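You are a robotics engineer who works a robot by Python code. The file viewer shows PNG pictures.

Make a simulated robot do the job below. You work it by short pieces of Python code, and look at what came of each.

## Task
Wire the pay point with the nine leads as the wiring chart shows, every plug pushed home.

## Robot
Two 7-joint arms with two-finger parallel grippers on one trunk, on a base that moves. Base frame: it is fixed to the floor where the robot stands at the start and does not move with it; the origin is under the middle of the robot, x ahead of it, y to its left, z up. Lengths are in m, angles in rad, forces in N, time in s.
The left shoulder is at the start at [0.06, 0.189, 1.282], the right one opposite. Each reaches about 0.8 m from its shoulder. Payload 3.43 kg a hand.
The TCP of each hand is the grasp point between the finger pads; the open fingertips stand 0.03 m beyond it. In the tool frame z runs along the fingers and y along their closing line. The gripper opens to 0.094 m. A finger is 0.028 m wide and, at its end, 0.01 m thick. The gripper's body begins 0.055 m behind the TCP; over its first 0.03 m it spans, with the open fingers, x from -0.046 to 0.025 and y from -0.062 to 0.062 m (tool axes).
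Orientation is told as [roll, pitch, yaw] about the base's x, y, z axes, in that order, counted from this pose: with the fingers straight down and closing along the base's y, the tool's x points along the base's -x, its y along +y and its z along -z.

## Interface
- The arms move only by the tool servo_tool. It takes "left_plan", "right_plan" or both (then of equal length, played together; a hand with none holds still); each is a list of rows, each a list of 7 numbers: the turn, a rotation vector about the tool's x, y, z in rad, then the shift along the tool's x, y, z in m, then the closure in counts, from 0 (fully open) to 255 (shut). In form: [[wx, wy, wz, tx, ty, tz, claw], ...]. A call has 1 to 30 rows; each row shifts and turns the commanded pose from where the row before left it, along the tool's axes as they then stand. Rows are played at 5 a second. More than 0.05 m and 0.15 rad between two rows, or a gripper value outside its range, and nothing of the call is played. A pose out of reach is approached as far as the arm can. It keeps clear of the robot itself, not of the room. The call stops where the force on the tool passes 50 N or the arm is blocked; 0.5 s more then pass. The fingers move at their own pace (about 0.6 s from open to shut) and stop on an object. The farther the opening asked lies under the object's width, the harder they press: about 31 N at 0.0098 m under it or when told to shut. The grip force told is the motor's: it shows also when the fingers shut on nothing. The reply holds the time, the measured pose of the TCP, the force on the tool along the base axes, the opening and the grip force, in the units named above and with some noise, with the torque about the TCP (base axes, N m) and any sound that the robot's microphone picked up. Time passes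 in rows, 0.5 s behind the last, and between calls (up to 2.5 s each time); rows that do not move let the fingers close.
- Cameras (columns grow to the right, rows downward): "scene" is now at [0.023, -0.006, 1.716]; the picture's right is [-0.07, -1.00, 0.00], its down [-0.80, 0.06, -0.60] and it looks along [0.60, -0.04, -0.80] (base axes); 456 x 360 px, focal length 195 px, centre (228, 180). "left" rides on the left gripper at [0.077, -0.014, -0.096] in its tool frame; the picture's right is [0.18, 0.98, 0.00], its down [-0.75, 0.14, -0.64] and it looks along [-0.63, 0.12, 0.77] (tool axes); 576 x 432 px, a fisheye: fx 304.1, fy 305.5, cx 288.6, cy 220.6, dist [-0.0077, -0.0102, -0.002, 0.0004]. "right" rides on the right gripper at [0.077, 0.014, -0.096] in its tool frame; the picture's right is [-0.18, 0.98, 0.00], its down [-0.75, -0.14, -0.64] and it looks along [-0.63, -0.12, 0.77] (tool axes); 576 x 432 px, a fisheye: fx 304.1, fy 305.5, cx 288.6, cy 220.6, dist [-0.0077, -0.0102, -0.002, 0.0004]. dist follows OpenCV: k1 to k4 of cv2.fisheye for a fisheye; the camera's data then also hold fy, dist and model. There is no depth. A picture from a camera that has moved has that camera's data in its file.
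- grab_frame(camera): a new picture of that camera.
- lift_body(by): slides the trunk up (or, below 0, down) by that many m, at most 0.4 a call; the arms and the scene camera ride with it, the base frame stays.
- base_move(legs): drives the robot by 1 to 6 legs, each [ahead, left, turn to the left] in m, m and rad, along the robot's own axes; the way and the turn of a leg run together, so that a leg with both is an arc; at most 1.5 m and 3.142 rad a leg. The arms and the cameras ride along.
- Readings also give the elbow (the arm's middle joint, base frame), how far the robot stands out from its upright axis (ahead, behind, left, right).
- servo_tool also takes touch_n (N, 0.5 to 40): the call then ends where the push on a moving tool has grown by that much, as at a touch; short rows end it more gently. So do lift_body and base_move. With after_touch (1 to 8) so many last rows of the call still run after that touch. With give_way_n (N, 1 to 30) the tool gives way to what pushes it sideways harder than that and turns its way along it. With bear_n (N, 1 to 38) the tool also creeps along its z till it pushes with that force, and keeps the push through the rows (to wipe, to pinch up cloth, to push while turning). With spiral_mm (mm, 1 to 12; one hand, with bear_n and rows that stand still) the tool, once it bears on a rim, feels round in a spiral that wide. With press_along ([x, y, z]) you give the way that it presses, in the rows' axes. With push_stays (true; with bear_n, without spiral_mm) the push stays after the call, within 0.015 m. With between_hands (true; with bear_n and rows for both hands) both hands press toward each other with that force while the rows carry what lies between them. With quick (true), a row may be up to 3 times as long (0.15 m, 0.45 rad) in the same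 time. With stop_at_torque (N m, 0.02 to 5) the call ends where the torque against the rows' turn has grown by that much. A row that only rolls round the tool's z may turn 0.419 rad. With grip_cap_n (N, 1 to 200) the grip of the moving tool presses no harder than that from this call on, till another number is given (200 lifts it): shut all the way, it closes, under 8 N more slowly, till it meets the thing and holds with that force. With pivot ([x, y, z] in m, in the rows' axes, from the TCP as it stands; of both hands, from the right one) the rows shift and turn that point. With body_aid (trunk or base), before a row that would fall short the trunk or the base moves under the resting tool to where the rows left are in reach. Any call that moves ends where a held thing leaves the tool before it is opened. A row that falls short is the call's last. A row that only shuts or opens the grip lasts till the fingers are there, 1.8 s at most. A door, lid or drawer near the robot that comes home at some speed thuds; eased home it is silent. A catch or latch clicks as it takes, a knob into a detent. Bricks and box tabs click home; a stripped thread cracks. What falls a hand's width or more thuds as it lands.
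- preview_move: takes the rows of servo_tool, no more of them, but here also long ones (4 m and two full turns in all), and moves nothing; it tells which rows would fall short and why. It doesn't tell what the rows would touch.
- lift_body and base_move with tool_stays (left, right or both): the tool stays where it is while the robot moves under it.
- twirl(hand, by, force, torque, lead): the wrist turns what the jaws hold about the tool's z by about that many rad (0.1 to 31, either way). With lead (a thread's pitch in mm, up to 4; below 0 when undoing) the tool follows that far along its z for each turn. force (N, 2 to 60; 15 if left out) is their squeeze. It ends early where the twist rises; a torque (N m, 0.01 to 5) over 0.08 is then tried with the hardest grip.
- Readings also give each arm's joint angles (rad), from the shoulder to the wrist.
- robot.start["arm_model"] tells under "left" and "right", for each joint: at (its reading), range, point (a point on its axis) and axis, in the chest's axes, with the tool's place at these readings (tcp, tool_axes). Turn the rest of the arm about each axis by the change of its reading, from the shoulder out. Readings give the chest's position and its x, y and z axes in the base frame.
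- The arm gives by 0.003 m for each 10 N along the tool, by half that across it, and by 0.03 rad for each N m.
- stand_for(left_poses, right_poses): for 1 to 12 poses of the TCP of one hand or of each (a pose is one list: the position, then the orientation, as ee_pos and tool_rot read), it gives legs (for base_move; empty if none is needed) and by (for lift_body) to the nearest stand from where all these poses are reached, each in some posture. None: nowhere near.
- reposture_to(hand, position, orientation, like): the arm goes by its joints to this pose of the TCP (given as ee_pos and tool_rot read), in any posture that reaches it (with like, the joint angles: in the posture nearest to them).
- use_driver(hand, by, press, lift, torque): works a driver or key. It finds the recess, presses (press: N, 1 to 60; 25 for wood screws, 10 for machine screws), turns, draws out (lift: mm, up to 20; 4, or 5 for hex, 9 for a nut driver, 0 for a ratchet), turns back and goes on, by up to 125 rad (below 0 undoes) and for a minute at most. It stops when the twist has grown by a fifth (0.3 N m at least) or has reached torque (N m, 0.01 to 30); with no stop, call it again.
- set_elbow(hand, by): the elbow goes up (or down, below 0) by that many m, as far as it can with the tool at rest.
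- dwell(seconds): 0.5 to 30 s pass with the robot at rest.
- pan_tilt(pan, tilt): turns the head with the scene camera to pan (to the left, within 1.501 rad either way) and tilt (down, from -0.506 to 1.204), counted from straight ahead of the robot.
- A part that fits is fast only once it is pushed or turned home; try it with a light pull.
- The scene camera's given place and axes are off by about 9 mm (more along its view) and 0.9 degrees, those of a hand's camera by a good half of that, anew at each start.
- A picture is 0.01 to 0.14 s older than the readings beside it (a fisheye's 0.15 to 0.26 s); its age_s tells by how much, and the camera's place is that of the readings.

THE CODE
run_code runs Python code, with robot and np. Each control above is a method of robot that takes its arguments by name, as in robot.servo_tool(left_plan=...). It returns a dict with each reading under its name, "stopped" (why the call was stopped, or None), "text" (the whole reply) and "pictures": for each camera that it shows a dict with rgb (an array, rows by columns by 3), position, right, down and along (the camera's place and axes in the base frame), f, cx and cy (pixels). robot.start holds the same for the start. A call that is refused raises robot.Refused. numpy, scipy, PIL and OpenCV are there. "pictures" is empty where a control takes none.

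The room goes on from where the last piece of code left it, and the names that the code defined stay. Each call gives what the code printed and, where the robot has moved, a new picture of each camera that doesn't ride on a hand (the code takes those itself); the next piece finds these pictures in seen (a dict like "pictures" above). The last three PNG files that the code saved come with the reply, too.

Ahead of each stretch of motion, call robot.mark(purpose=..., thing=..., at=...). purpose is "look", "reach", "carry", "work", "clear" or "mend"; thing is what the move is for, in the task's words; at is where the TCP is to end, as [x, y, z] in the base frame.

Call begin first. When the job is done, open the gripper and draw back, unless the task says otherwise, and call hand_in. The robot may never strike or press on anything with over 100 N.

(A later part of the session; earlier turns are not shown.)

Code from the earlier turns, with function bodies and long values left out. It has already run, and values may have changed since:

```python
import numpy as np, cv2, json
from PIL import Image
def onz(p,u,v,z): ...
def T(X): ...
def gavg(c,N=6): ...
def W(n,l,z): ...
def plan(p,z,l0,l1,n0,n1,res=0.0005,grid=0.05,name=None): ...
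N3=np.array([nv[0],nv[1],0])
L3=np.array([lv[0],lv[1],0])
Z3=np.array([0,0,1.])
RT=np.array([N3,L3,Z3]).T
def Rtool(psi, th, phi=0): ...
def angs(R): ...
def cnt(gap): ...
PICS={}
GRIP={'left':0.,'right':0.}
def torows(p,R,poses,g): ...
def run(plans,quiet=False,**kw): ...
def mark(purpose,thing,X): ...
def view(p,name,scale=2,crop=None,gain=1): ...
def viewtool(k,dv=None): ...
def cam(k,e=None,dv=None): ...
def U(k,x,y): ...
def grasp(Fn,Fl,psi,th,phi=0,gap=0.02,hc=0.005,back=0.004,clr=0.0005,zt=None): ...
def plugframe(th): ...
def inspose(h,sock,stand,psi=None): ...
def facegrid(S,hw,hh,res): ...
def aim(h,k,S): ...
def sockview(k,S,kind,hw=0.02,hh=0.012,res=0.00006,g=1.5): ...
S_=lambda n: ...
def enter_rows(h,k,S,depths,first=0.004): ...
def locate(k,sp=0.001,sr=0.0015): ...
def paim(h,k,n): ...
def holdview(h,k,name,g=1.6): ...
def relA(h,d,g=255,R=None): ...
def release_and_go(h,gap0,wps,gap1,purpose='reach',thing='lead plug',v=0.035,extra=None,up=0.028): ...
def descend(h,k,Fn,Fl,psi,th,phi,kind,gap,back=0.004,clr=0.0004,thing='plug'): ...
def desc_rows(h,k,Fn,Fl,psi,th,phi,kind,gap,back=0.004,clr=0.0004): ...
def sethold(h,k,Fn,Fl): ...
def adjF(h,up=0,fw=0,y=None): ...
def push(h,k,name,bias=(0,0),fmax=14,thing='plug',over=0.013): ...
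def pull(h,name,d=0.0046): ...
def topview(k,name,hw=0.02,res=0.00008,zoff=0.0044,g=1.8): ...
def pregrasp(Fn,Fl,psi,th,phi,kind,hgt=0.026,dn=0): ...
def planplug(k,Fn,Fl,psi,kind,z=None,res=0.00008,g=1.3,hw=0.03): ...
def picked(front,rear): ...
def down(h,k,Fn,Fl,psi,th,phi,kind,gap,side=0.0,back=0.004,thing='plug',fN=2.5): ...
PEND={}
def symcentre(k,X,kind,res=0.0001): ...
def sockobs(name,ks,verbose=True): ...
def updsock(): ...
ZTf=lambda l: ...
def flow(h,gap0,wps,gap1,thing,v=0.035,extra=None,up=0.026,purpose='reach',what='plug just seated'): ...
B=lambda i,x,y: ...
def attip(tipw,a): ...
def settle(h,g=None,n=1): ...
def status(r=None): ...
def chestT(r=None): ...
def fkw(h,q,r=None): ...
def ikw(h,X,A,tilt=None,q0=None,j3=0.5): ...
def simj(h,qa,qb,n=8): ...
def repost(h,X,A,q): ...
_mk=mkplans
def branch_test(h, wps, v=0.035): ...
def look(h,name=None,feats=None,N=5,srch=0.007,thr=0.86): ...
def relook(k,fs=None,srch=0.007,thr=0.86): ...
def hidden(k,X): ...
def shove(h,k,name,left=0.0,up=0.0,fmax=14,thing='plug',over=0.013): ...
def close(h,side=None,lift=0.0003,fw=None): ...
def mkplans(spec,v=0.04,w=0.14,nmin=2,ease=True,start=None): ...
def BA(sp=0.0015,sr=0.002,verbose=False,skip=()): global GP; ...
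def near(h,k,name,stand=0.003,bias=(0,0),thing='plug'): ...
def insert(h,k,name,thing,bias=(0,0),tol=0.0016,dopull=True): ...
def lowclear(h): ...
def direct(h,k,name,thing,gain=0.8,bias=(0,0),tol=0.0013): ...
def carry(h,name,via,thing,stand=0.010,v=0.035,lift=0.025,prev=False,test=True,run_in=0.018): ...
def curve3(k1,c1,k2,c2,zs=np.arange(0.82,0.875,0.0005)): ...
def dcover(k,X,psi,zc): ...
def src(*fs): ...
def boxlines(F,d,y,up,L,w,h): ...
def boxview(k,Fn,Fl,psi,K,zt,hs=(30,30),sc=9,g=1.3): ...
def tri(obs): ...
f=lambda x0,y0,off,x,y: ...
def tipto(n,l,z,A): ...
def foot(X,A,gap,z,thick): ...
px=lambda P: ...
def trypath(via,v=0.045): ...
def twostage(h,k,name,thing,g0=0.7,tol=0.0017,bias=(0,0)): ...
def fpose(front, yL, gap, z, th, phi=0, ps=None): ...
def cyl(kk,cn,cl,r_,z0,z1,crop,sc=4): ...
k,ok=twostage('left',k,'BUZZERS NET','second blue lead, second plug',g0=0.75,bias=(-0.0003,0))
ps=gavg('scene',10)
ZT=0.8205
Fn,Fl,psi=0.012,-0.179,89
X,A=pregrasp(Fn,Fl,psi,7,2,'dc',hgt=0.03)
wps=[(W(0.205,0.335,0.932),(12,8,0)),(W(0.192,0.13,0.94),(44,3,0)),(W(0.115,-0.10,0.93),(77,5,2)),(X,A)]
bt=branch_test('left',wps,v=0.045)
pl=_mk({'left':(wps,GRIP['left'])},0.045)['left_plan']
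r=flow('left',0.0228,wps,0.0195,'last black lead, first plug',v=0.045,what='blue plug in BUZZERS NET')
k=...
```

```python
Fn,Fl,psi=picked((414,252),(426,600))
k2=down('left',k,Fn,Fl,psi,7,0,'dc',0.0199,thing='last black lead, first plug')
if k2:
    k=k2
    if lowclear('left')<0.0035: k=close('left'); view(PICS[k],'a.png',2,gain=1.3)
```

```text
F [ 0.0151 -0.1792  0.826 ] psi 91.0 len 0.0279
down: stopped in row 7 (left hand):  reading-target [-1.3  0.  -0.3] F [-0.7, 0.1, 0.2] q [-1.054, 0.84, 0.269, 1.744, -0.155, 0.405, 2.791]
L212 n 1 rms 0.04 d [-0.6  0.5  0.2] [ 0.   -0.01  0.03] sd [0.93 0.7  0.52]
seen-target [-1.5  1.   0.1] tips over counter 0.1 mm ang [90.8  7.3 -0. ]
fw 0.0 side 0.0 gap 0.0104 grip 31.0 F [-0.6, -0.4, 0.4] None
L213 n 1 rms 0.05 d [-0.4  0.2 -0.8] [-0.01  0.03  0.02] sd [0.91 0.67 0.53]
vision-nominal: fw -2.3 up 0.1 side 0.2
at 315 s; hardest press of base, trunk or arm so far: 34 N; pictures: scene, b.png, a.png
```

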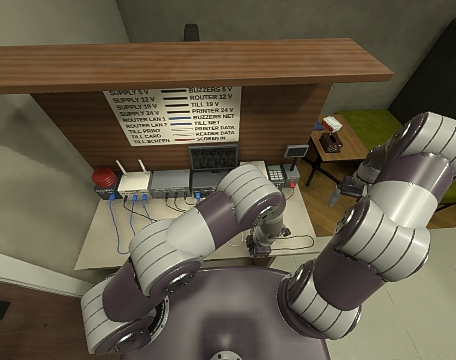

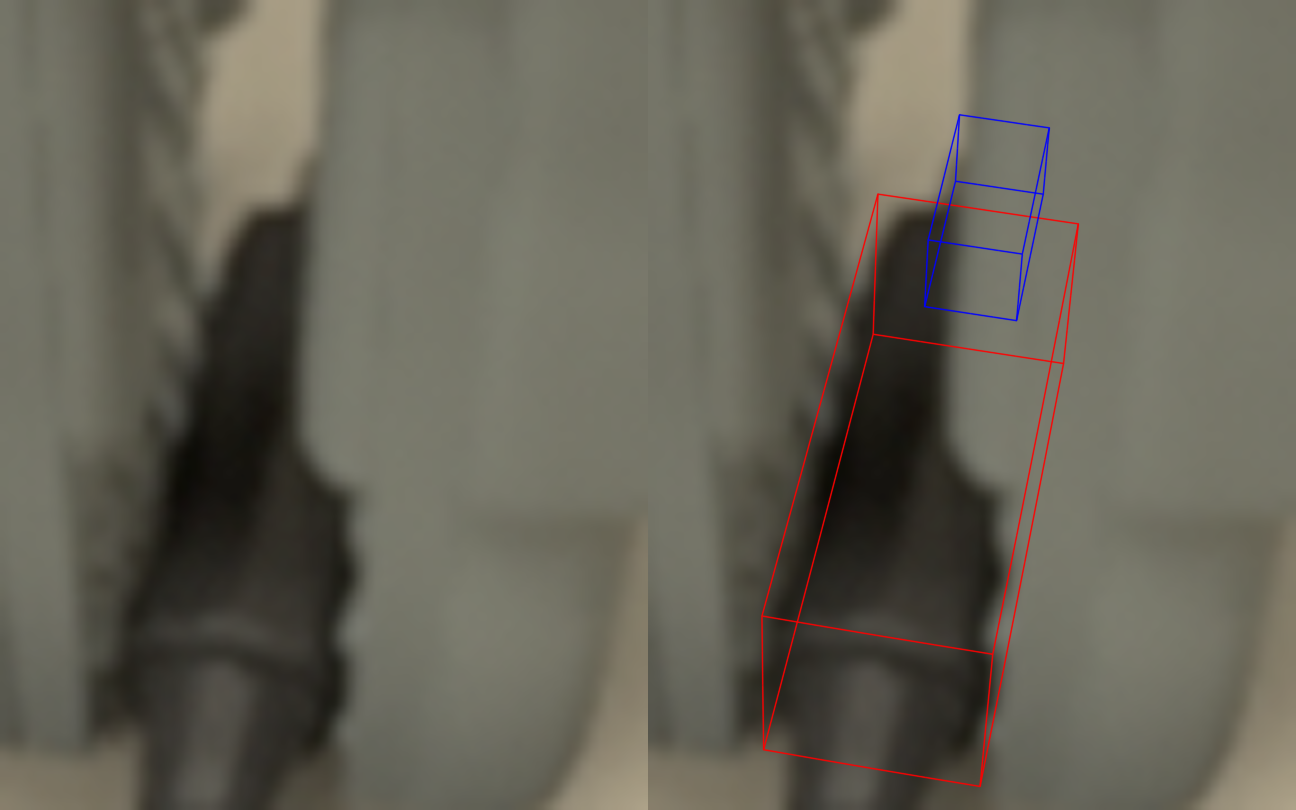

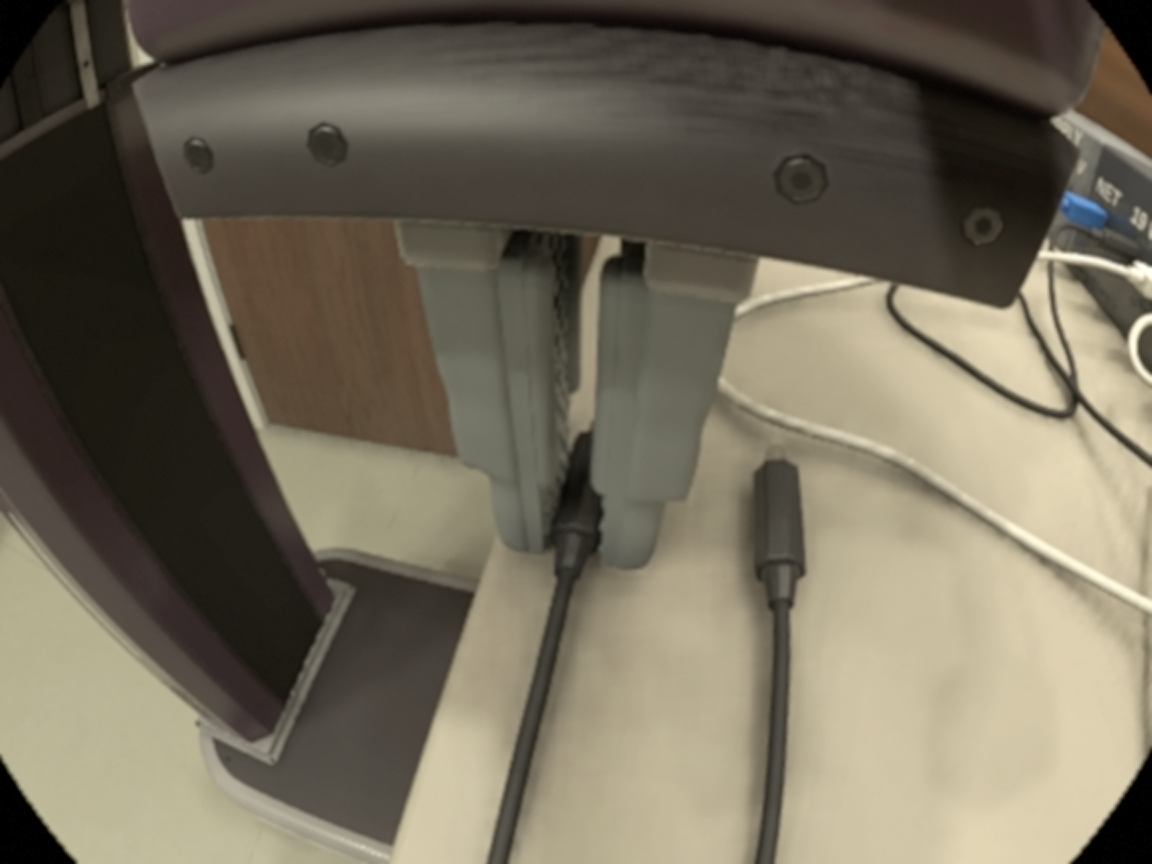

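```python
adjF('left',fw=-0.0006)
via=[(W(0.055,-0.135,0.905),(83,7,0)),(W(0.135,0.02,0.925),(66,6,0)),(W(0.19,0.15,0.922),(32,5,0)),(W(0.214,0.19,0.906),(8,6,0))]
k2=carry('left','SUPPLY 5',via,'last black lead, first plug',lift=0.02,v=0.032,run_in=0.012,off=(0.0003,0.0))
if k2:
    k=k2; ps=gavg('scene',10); plan(ps,0.825,0.25,-0.40,-0.05,0.30,0.0005,name='c.png');
```

```text
left pos [0.2367 0.1939 0.8858] ang [ 0.9  7.1 -0.2] F [-0.6 -0.   0.1] gap 0.0104 grip 30.8 q [0.215, 0.836, 0.103, 1.847, 0.113, 0.234, -0.304]
t 319.7 stopped None ["left joints allow a turn about the tool's z of: [2.618, -3.316]", 'hardest press of base, trunk or arm so far: 34 N', 'stops so far: 1']
chest 1.158 | left elbow n 0.086 z 1.330 shelf 0.058 J5 0.11 J6 0.23 | right elbow n -0.014 z 1.376 shelf 0.149 J5 -0.04 J6 0.76
L214 n 12 rms 0.07 d [-0.2 -0.1 -0.3] [ 0.11 -0.03 -0.08] sd [0.08 0.11 0.09]
standoff 9.8 left 0.07 up -2.93 mm; yaw -0.05 pitch -0.20 roll -0.15
at 320 s; hardest press of base, trunk or arm so far: 34 N; pictures: scene, a.png, b.png, c.png
```

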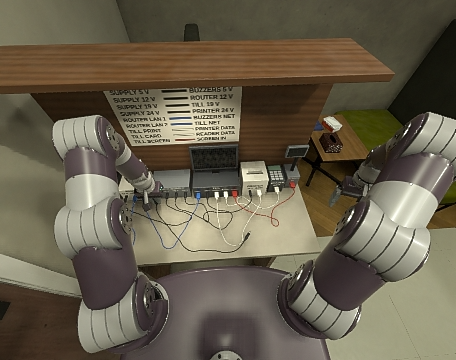

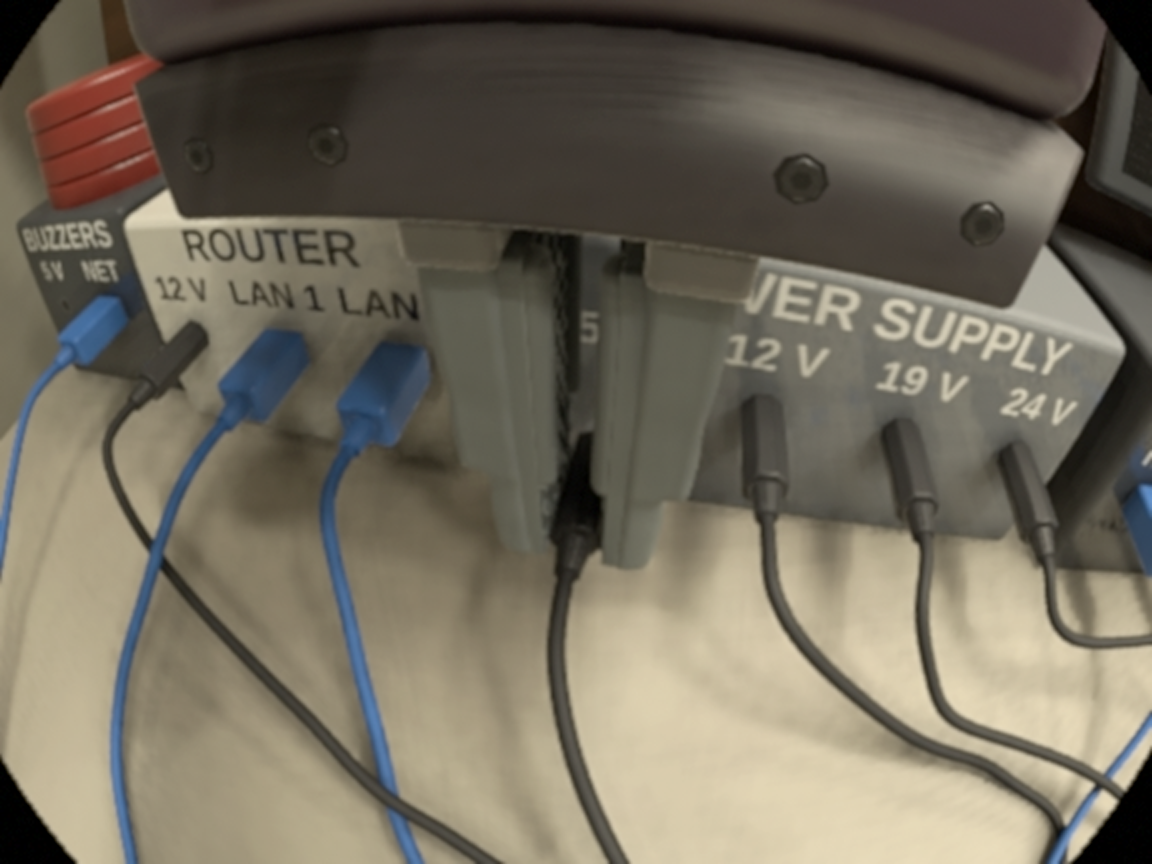

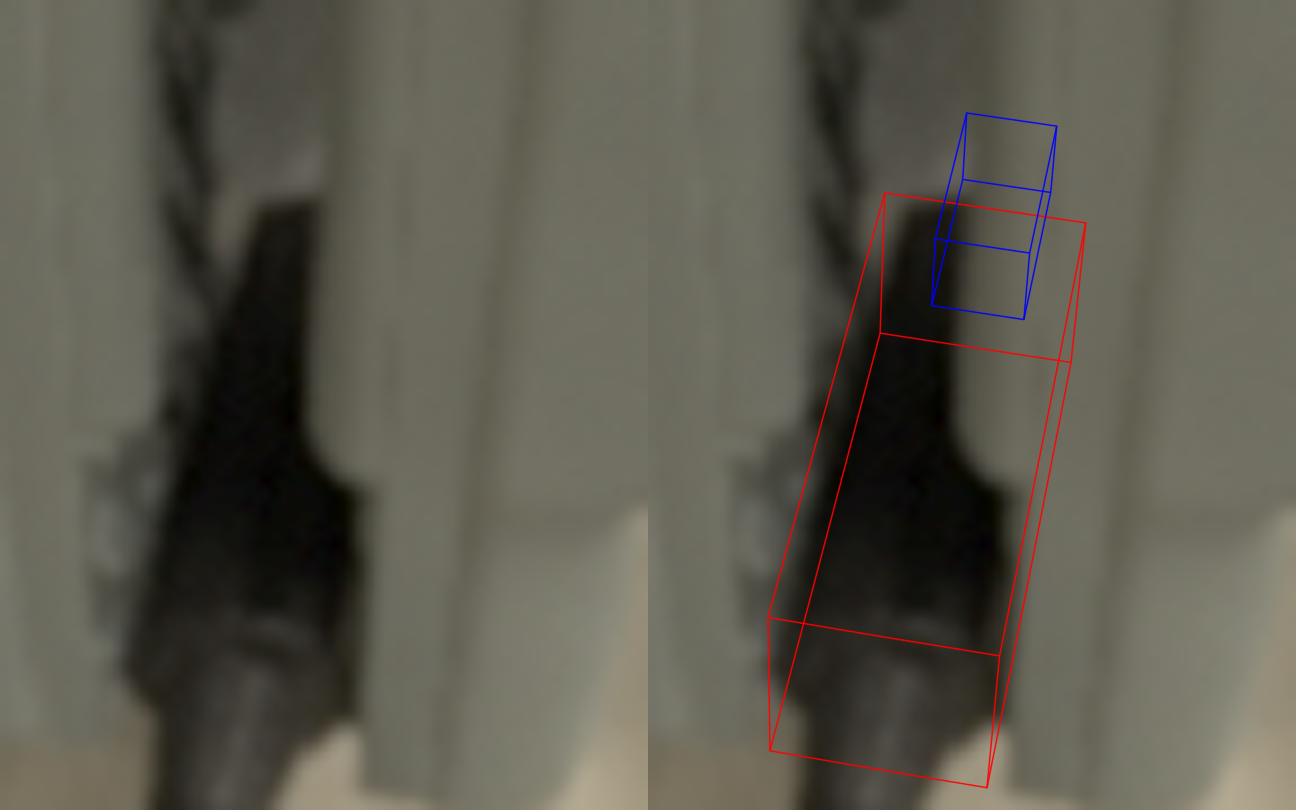

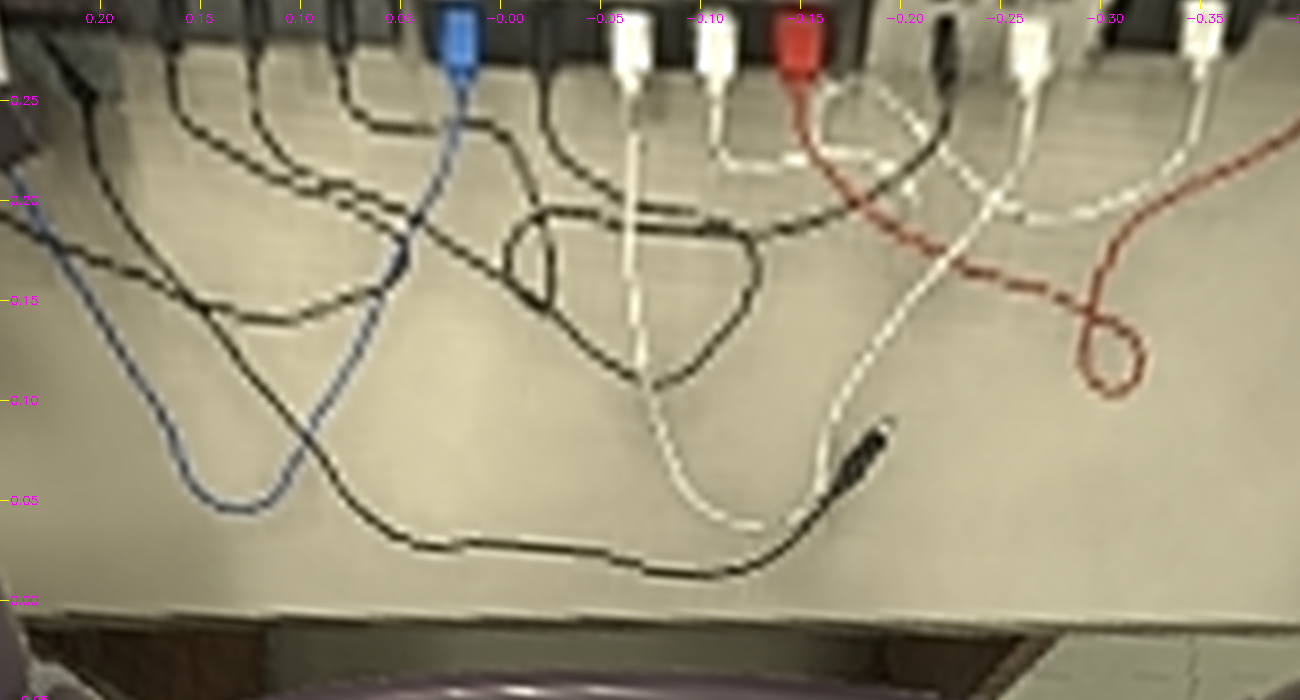

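```python
k,ok=twostage('left',k,'SUPPLY 5','last black lead, first plug',g0=0.8); print(k,ok); view(PICS[k],'a.png',2,gain=1.3)
ps=gavg('scene',12); plan(ps,0.826,-0.08,-0.28,-0.02,0.16,0.0002,name='c.png');
```

```text
near: F [0.2 0.2 0.1] None
L215 n 12 rms 4.13 d [-0.1 -0.6 -0.3] [-0.01 -0.01 -0.01] sd [0.08 0.11 0.09]
standoff 3.7 left -0.49 up 0.28 mm; yaw -0.09 pitch -0.19 roll -0.14
push: stopped in row 12 (l ['heard: snap'] F [-3.6  1.3  0. ]
chest 1.158 | left elbow n 0.093 z 1.328 shelf 0.053 J5 0.07 J6 0.32 | right elbow n -0.014 z 1.376 shelf 0.149 J5 -0.04 J6 0.76
L216 n 12 rms 4.14 d [-0.9 -0.2 -1. ] [-0.02 -0.01 -0.05] sd [0.07 0.1  0.07]
standoff -10.3 left -0.02 up -0.98 mm; yaw 0.11 pitch -0.85 roll -0.06
pull: F [ 3.4  1.6 -4.6] gap 0.0104 None []
L217 n 12 rms 4.15 d [-0.4  0.8  0.9] [ 0.03 -0.02 -0.07] sd [0.07 0.1  0.07]
standoff -10.3 left -0.01 up -0.83 mm; yaw 0.18 pitch 0.30 roll -0.06
L217 True
at 325 s; hardest press of base, trunk or arm so far: 34 N; pictures: scene, b.png, a.png, c.png
```

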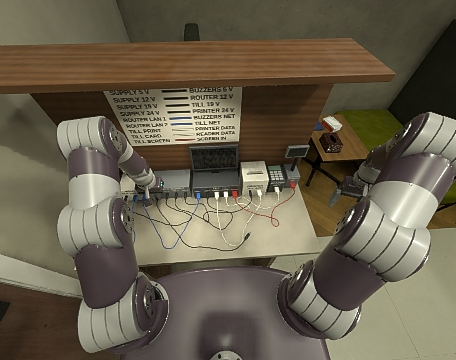

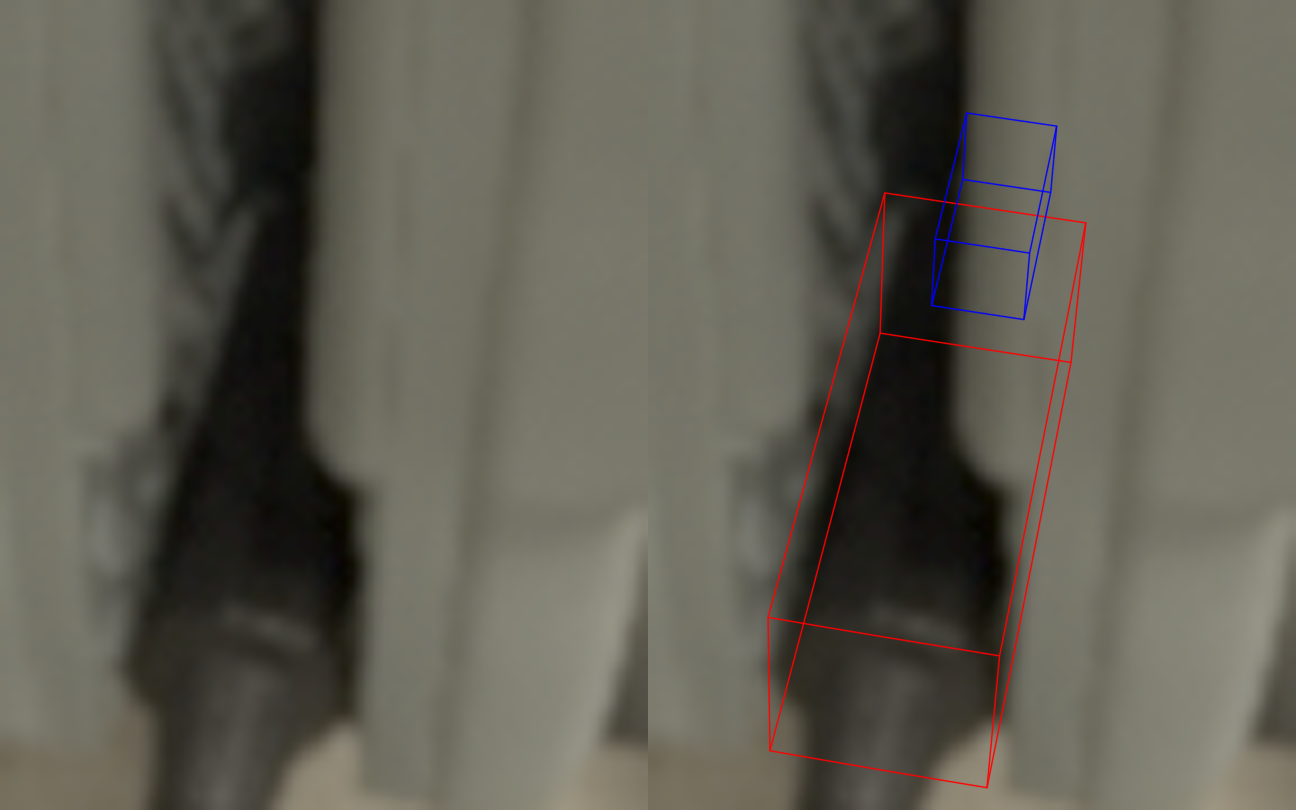

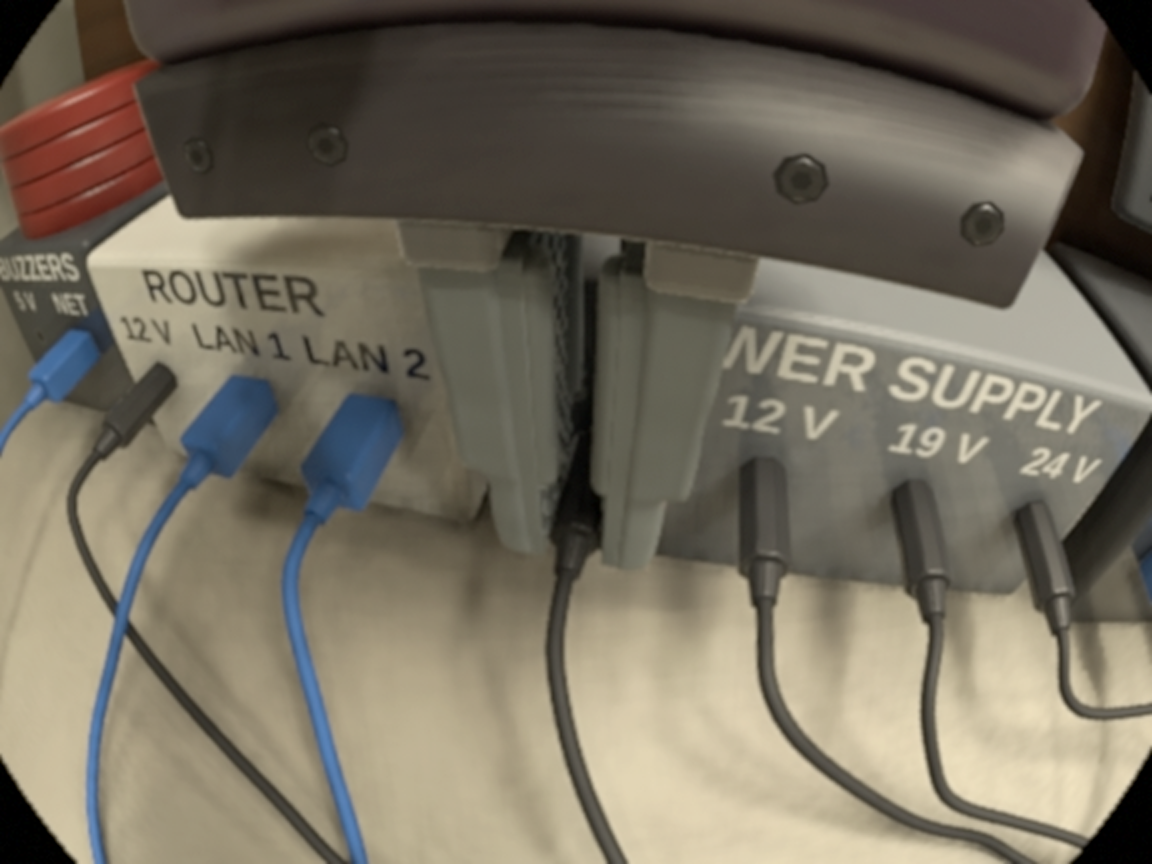

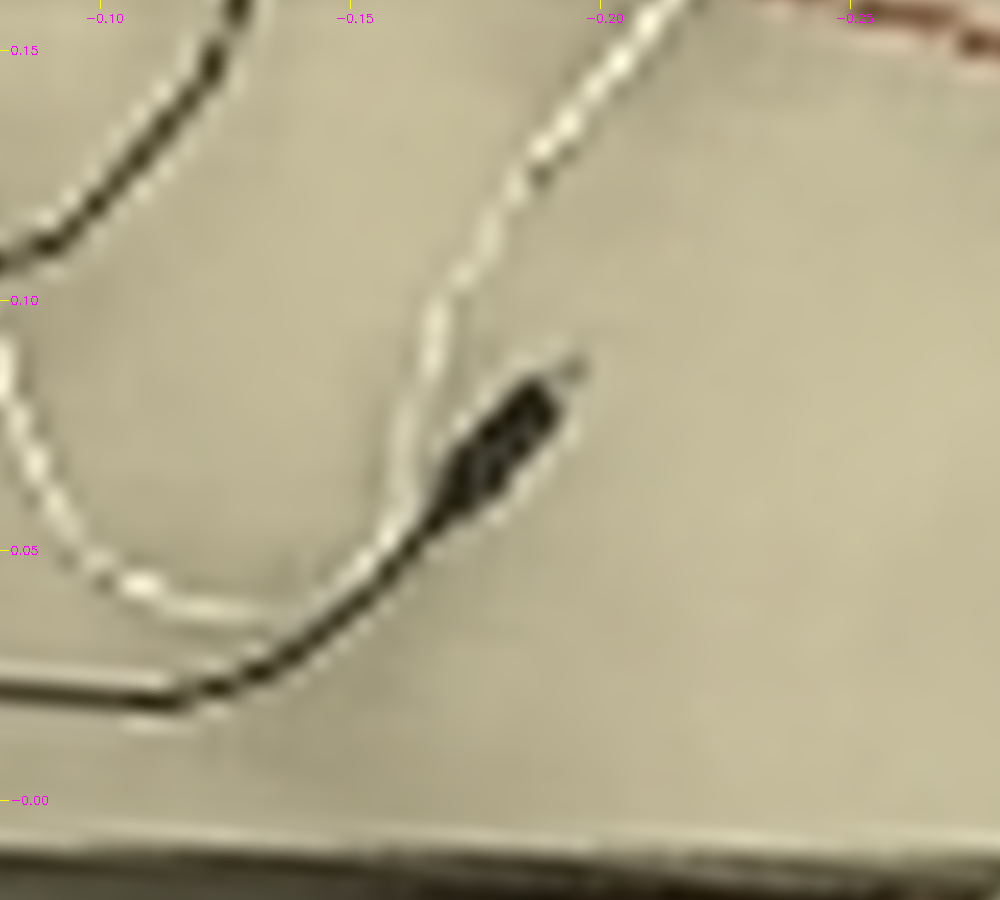

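```python
for kk,pts in (('L213',[(275,425),(440,452)]),('L211',[(290,447),(430,463)])):
    print(kk,[T(onz(*U(kk,*xy),0.0)).round(3) for xy in pts])
for kk,pts in (('L207',[(405,440),(260,655),(155,850)]),('L199',[(160,337),(400,344),(900,383)]),('L206',[(235,372),(900,425)])):
    print(kk,[T(onz(*U(kk,*xy),0.821)).round(3) for xy in pts])
ZT=0.8206
Fn,Fl,psi=0.085,-0.188,-42
X,A=pregrasp(Fn,Fl,psi,15,0,'dc',hgt=0.028); X=X+(np.cos(np.deg2rad(psi))*N3+np.sin(np.deg2rad(psi))*L3)*0.014; print(T(X))
wps=[(W(0.212,0.12,0.935),(-6,2,0)),(W(0.15,-0.07,0.93),(-28,6,0)),(X,A)]
bt=branch_test('left',wps,v=0.04); print(bt)
```

```text
L213 [array([-0.845,  0.531, -0.   ]), array([-0.412,  0.546,  0.   ])]
L211 [array([-0.835,  0.527, -0.   ]), array([-0.462,  0.544,  0.   ])]
L207 [array([0.306, 0.47 , 0.821]), array([0.204, 0.47 , 0.821]), array([0.141, 0.468, 0.821])]
L199 [array([-0.005,  0.466,  0.821]), array([0.097, 0.467, 0.821]), array([0.258, 0.469, 0.821])]
L206 [array([-0.006,  0.462,  0.821]), array([0.218, 0.466, 0.821])]
[ 0.0712 -0.1756  0.8807]
(13, 'every row is in reach')
at 325 s; hardest press of base, trunk or arm so far: 34 N; pictures: scene
```

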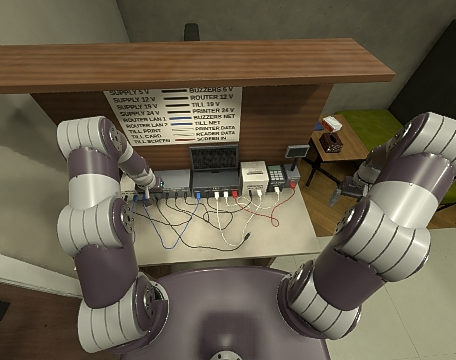

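```python
Am=[];bm=[]
for kk,xy in (('L161',(205,300)),('L199',(236,310)),('L206',(303,330)),('L204',(322,370)),('L197',(262,365)),('L192',(40,215))):
    c_=cam(kk); o=T(c_['position']); P=T(onz(*U(kk,*xy),0.80)); d=(P-o)[:2]; d/=np.linalg.norm(d); nn=np.array([-d[1],d[0]])
    if kk!='L192': Am.append(nn); bm.append(nn@o[:2])
sol=np.linalg.lstsq(np.array(Am),np.array(bm),rcond=None)[0]; print('frame edge n,l',sol,(np.array(Am)@sol-np.array(bm)).round(4))
r=flow('left',0.0195,wps,0.0195,'last black lead, second plug',v=0.04,what='black plug in SUPPLY 5')
if r:
    status(); k=look('left'); view(PICS[k],'a.png',2,gain=1.3); Image.fromarray(planplug(k,Fn,Fl,psi,'dc',z=ZT+0.0055,hw=0.04)).save('b.png')
```

```text
frame edge n,l [-0.0204  0.5351] [ 0.0003 -0.0006  0.001  -0.0008  0.    ]
opened: gap 0.0196 F [-0.8, 0.5, 0.4] None
left pos [ 0.0657 -0.172   0.8795] ang [-42.2  14.8   0.2] F [ 0.6 -0.4 -0.2] gap 0.0196 grip 0.1 q [-0.885, 0.276, 0.981, 1.574, -0.646, 0.066, 0.792]
t 329.5 stopped None ["left joints allow a turn about the tool's z of: [5.934, -2.793]", 'hardest press of base, trunk or arm so far: 34 N', 'stops so far: 1']
chest z 1.1561
chest 1.156 | left elbow n -0.046 z 1.324 shelf 0.186 J5 -0.65 J6 0.07 | right elbow n -0.014 z 1.378 shelf 0.149 J5 -0.04 J6 0.76
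L218 n 7 rms 0.06 d [ 0.2 -0.8 -0.1] [ 0.01  0.   -0.02] sd [0.76 0.36 0.37]
at 330 s; hardest press of base, trunk or arm so far: 34 N; pictures: scene, a.png, b.png
```

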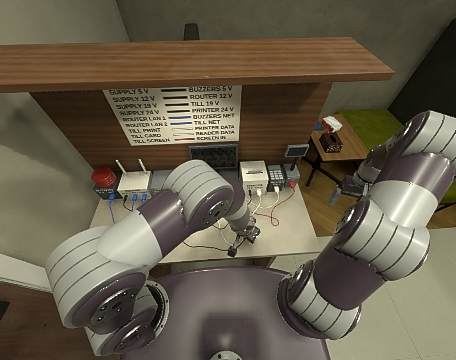

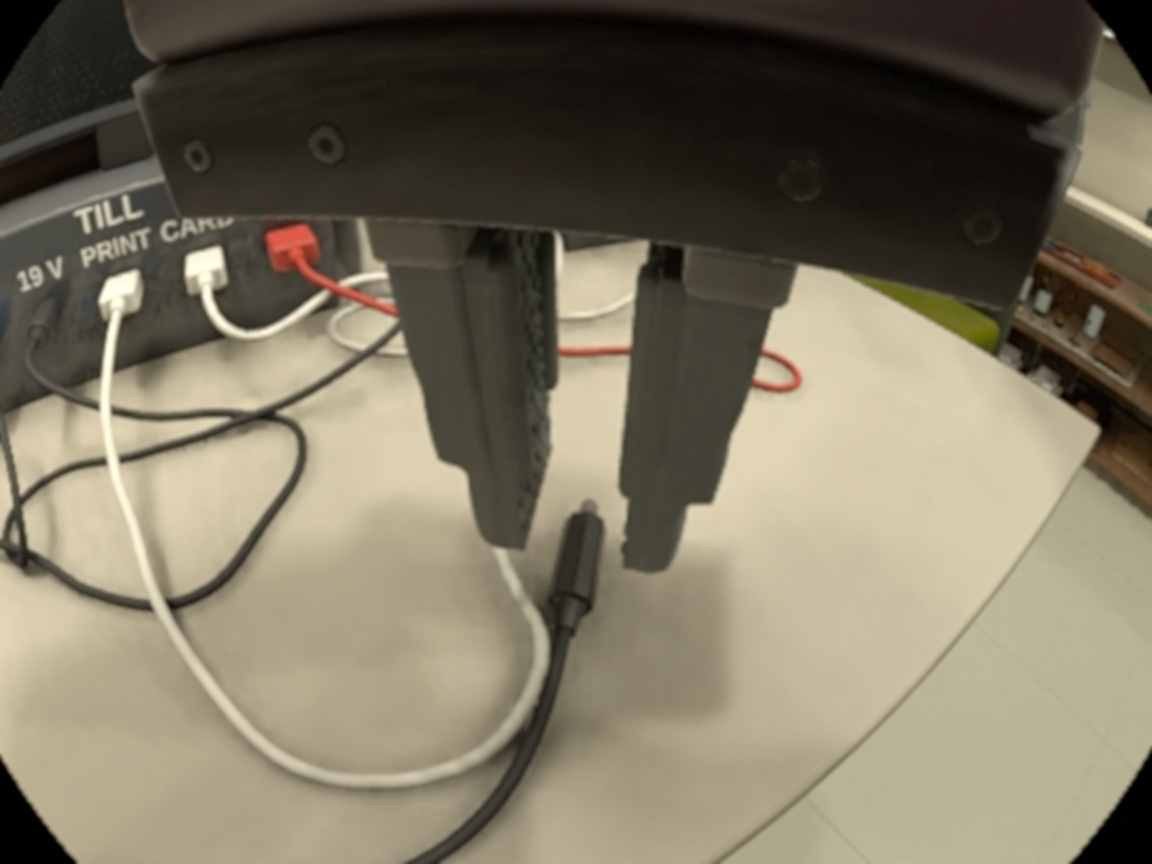

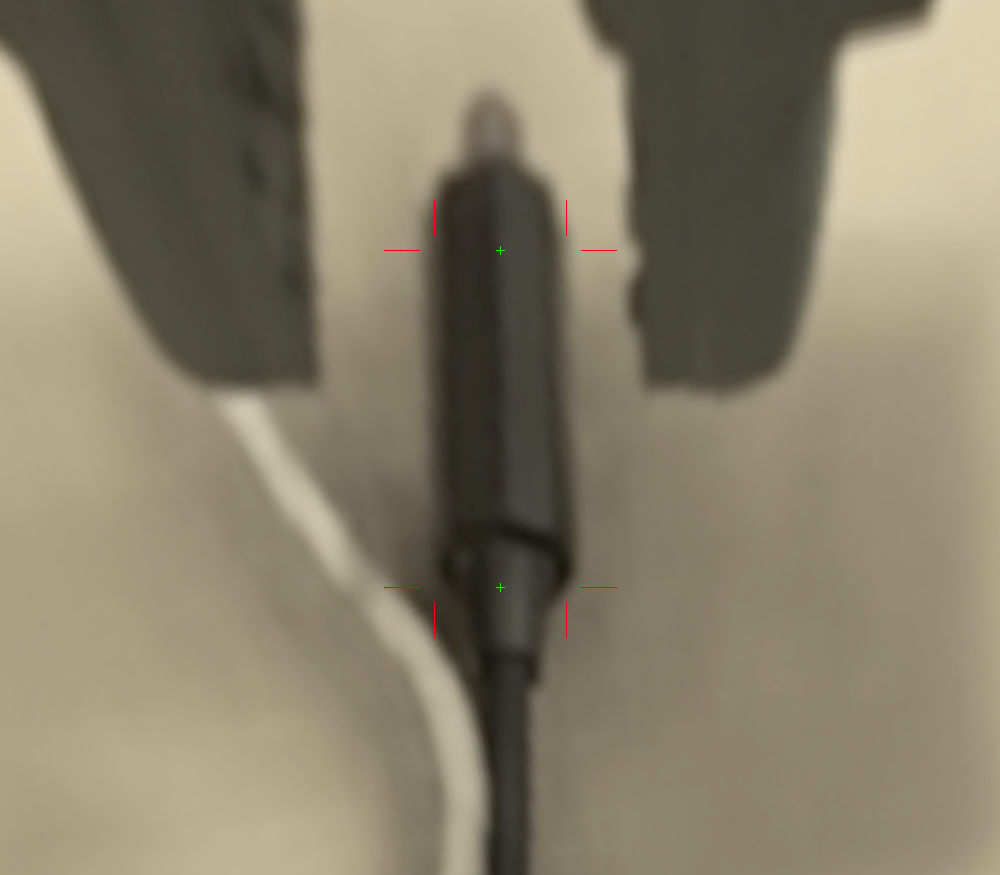

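```python
Fn,Fl,psi=picked((492,215),(508,562))
th=15; gap=0.0165; a_=np.cos(np.deg2rad(psi))*N3+np.sin(np.deg2rad(psi))*L3; y_=np.cross(Z3,a_)
G=grasp(Fn,Fl,psi,th,0,gap=gap,hc=0.00525,back=0.004,clr=0.0); Rg=Rtool(psi,th,0); G1=G+a_*0.014
p0,Ra=viewtool(k); z_=Rg[:,2]; d_=(G1-p0)@z_; print(d_,(RT.T@(G1-z_*d_-p0)*1000).round(1))
poses=[(G1-z_*(d_-0.005),Rg),(G1-z_*0.014,Rg),(G1-z_*0.008,Rg),(G1-z_*0.004,Rg)]+[(G1-z_*0.004-Z3*0.0015*i,Rg) for i in range(1,7)]
rows=torows(p0,Ra,poses,[cnt(gap)]*len(poses))
pv=robot.preview_move(left_plan=rows+[relA('left',(0,0,0),g=cnt(gap))[:3]+list(Rg.T@(-a_*0.014+Z3*0.005))+[cnt(gap)]])['text']; print(pv[:200])
if 'every row' in pv:
    mark('reach','last black lead, second plug',G)
    r=run({'left_plan':rows},touch_n=2.5,quiet=True); print(r['stopped'],r['left_ft_force'],r['left_joint angles']); status()
    k=look('left'); p,R=viewtool(k); print('along',(p-G1)@a_*1e3,'left',(p-G1)@y_*1e3,'up',(p-G1)[2]*1e3,angs(R))
    view(PICS[k],'a.png',2,gain=1.3); Image.fromarray(planplug(k,Fn,Fl,psi,'dc',z=ZT+0.0055,hw=0.04)).save('b.png')
```

```text
F [ 0.0875 -0.1894  0.8261] psi -39.4 len 0.0278
0.02892893665104497 [ 6.1 -4.6  2. ]
every row is in reach
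stopped in row 10 (left hand): the force on the tool changed by as much as was asked; the commanded pose now lies on the row's line, as far along as the tool got [0.2, 0.0, 0.0] [-0.883, 0.33, 1.093, 1.389, -0.661, 0.082, 0.846]
chest 1.156 | left elbow n -0.041 z 1.298 shelf 0.188 J5 -0.66 J6 0.08 | right elbow n -0.014 z 1.378 shelf 0.149 J5 -0.04 J6 0.76
L219 n 4 rms 0.09 d [-0.3 -0.1 -0.7] [0.   0.02 0.  ] sd [0.98 0.34 0.35]
along -0.6363014685584509 left -1.2159978619714993 up -0.7425871755114555 [-39.8208  15.3062  -0.0217]
at 332 s; hardest press of base, trunk or arm so far: 34 N; pictures: scene, a.png, b.png
```

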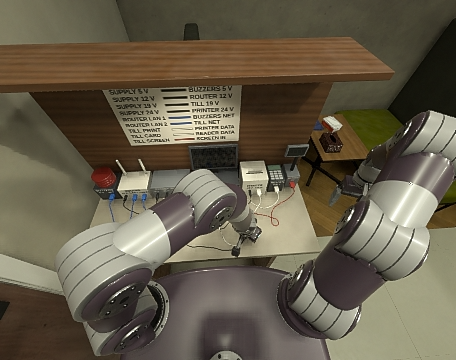

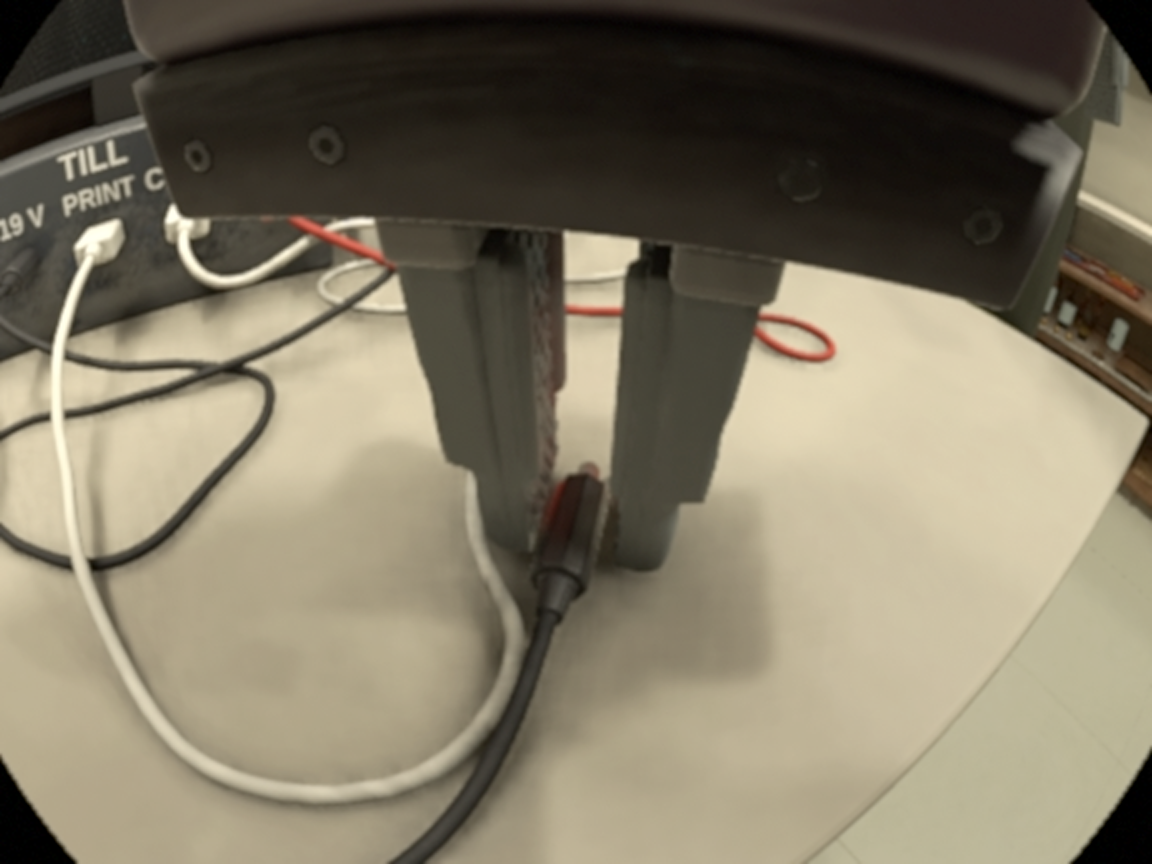

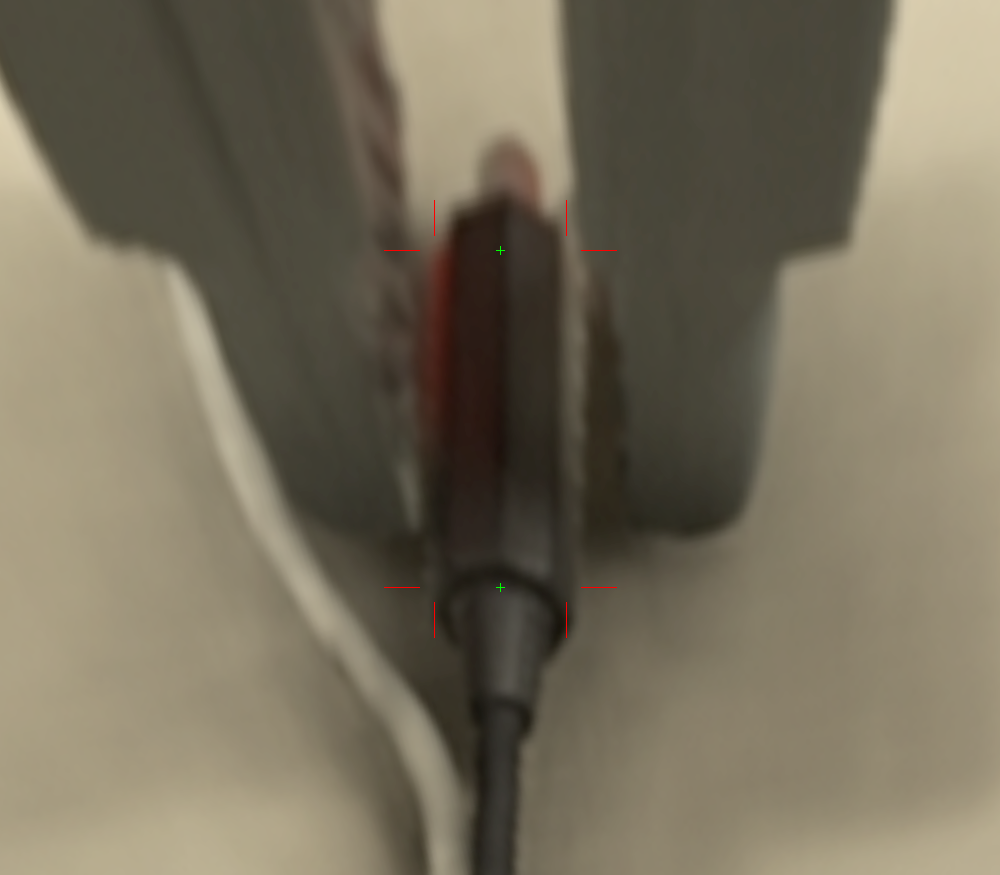

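```python
Fn,Fl,psi=picked((505,252),(503,600))
a_=np.cos(np.deg2rad(psi))*N3+np.sin(np.deg2rad(psi))*L3; y_=np.cross(Z3,a_)
G=grasp(Fn,Fl,psi,th,0,gap=gap,hc=0.00525,back=0.004,clr=0.0); Rg=Rtool(psi,th,0)
p0,Ra=viewtool(k); Gt=G.copy(); Gt[2]=p0[2]+0.0005
poses=[(p0+(Gt-p0)*f_+y_*0.0006*np.sin(np.pi*f_)+Z3*0.0004*(1-f_),Rg) for f_ in (0.15,0.4,0.65,0.87,1.0)]
rows=torows(p0,Ra,poses,[cnt(gap)]*len(poses))+[[0,0,0,0,0,0,cnt(gap)]]*2
pv=robot.preview_move(left_plan=rows)['text']; print(pv[:200])
mark('reach','last black lead, second plug',G)
r=run({'left_plan':rows},touch_n=5,quiet=True); print(r['stopped'],r['left_ft_force'],r['left_joint angles']); status()
k=look('left'); p,R=viewtool(k); print('along',(p-G)@a_*1e3,'left',(p-G)@y_*1e3,'up',(p-G)[2]*1e3,angs(R))
view(PICS[k],'a.png',2,gain=1.3); Image.fromarray(planplug(k,Fn,Fl,psi,'dc',z=ZT+0.0055,hw=0.04)).save('b.png')
```

```text
F [ 0.0871 -0.1896  0.8261] psi -39.7 len 0.0278
every row is in reach
None [-0.5, 0.3, -0.4] [-0.89, 0.244, 1.201, 1.368, -0.688, 0.082, 0.878]
chest 1.156 | left elbow n -0.050 z 1.298 shelf 0.197 J5 -0.69 J6 0.08 | right elbow n -0.014 z 1.378 shelf 0.149 J5 -0.04 J6 0.76
L220 n 7 rms 0.07 d [ 0.3 -0.8 -0.5] [ 0.    0.01 -0.03] sd [0.76 0.36 0.35]
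along 0.4643332142451875 left -0.3682016125390674 up 0.11240116093069741 [-39.6895  15.28    -0.0699]
at 334 s; hardest press of base, trunk or arm so far: 34 N; pictures: scene, a.png, b.png
```

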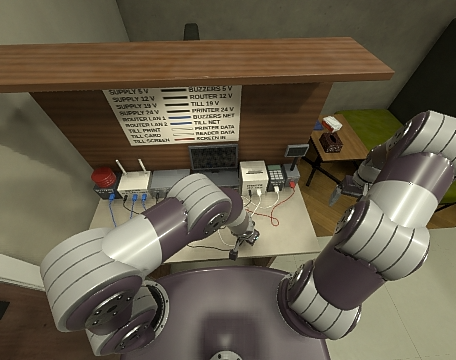

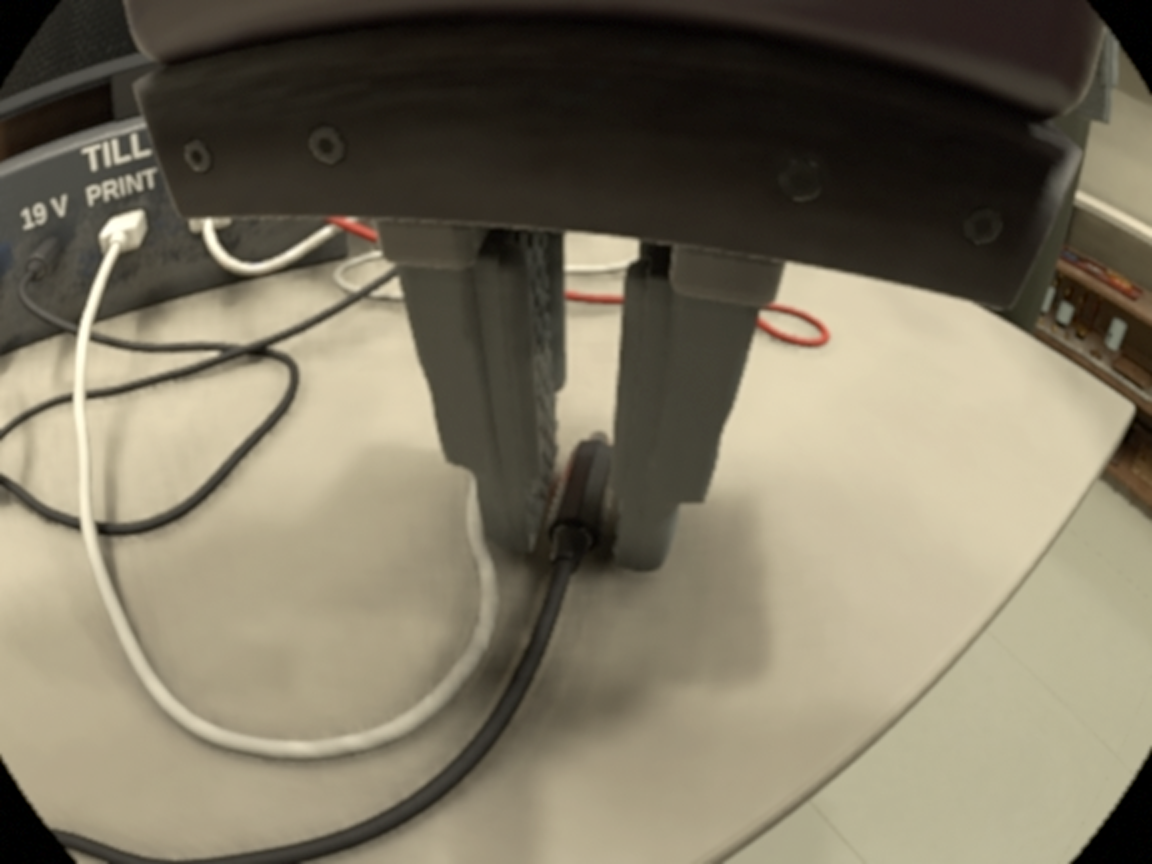

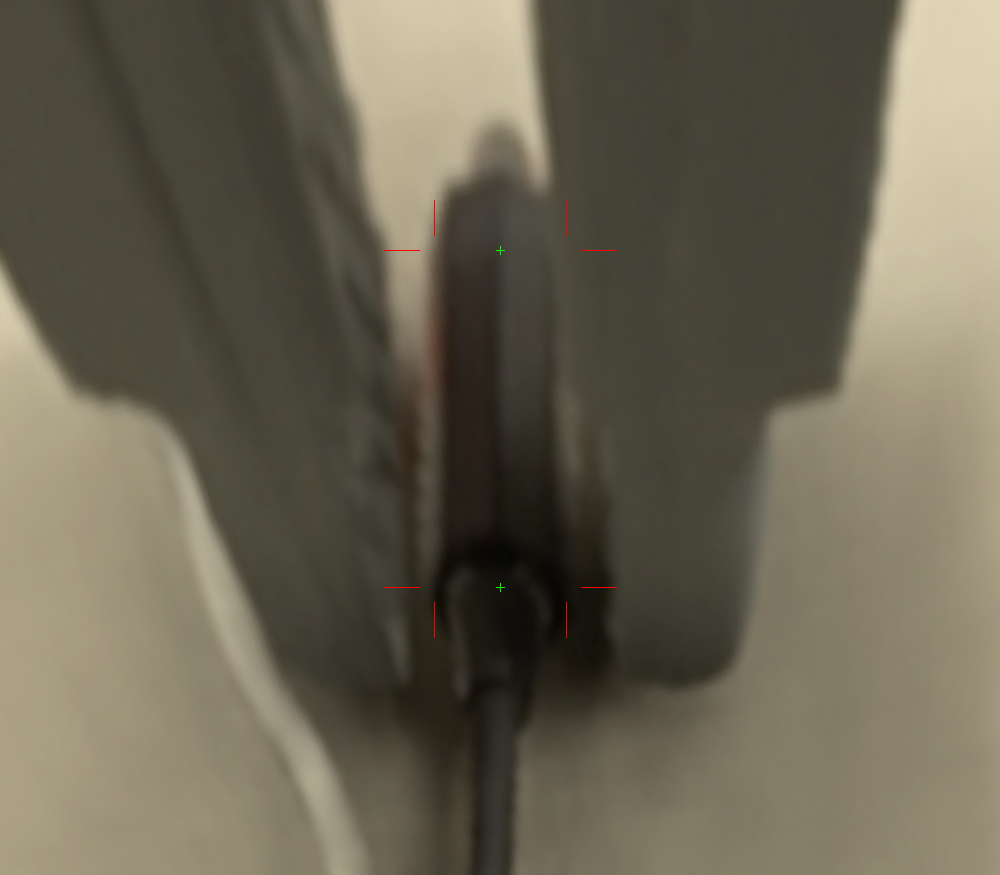

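```python
Fn,Fl,psi=picked((499,250),(501,598))
PEND['left']=dict(Fn=Fn,Fl=Fl,psi=psi,th=th,phi=0,kind='dc',G=G,side=0,back=0.004,k=k)
k=close('left',side=0,lift=0,fw=0); view(PICS[k],'a.png',2,gain=1.6); holdview('left',k,'b.png',g=2.0)
via=[(W(0.10,-0.145,0.91),(-34,8,0)),(W(0.17,0.0,0.935),(-14,1,0)),(W(0.19,0.20,0.94),(8,1,0)),(W(0.195,0.37,0.92),(8,10,0)),(W(0.207,0.425,0.90),(2,14,0))]
carry('left','BUZZERS 5',via,'last black lead, second plug',lift=0.02,v=0.038,run_in=0.012,prev=True)
```

```text
F [ 0.0872 -0.1895  0.8261] psi -39.4 len 0.0278
fw 0.0 side 0.0 gap 0.0101 grip 31.1 F [-0.5, 0.5, -0.2] None
L221 n 7 rms 0.09 d [ 0.1 -0.   0.6] [ 0.   -0.01 -0.01] sd [0.76 0.35 0.35]
vision-nominal: fw 1.2 up 0.1 side 0.2
ok 23
at 335 s; hardest press of base, trunk or arm so far: 34 N; pictures: scene, a.png, b.png
```

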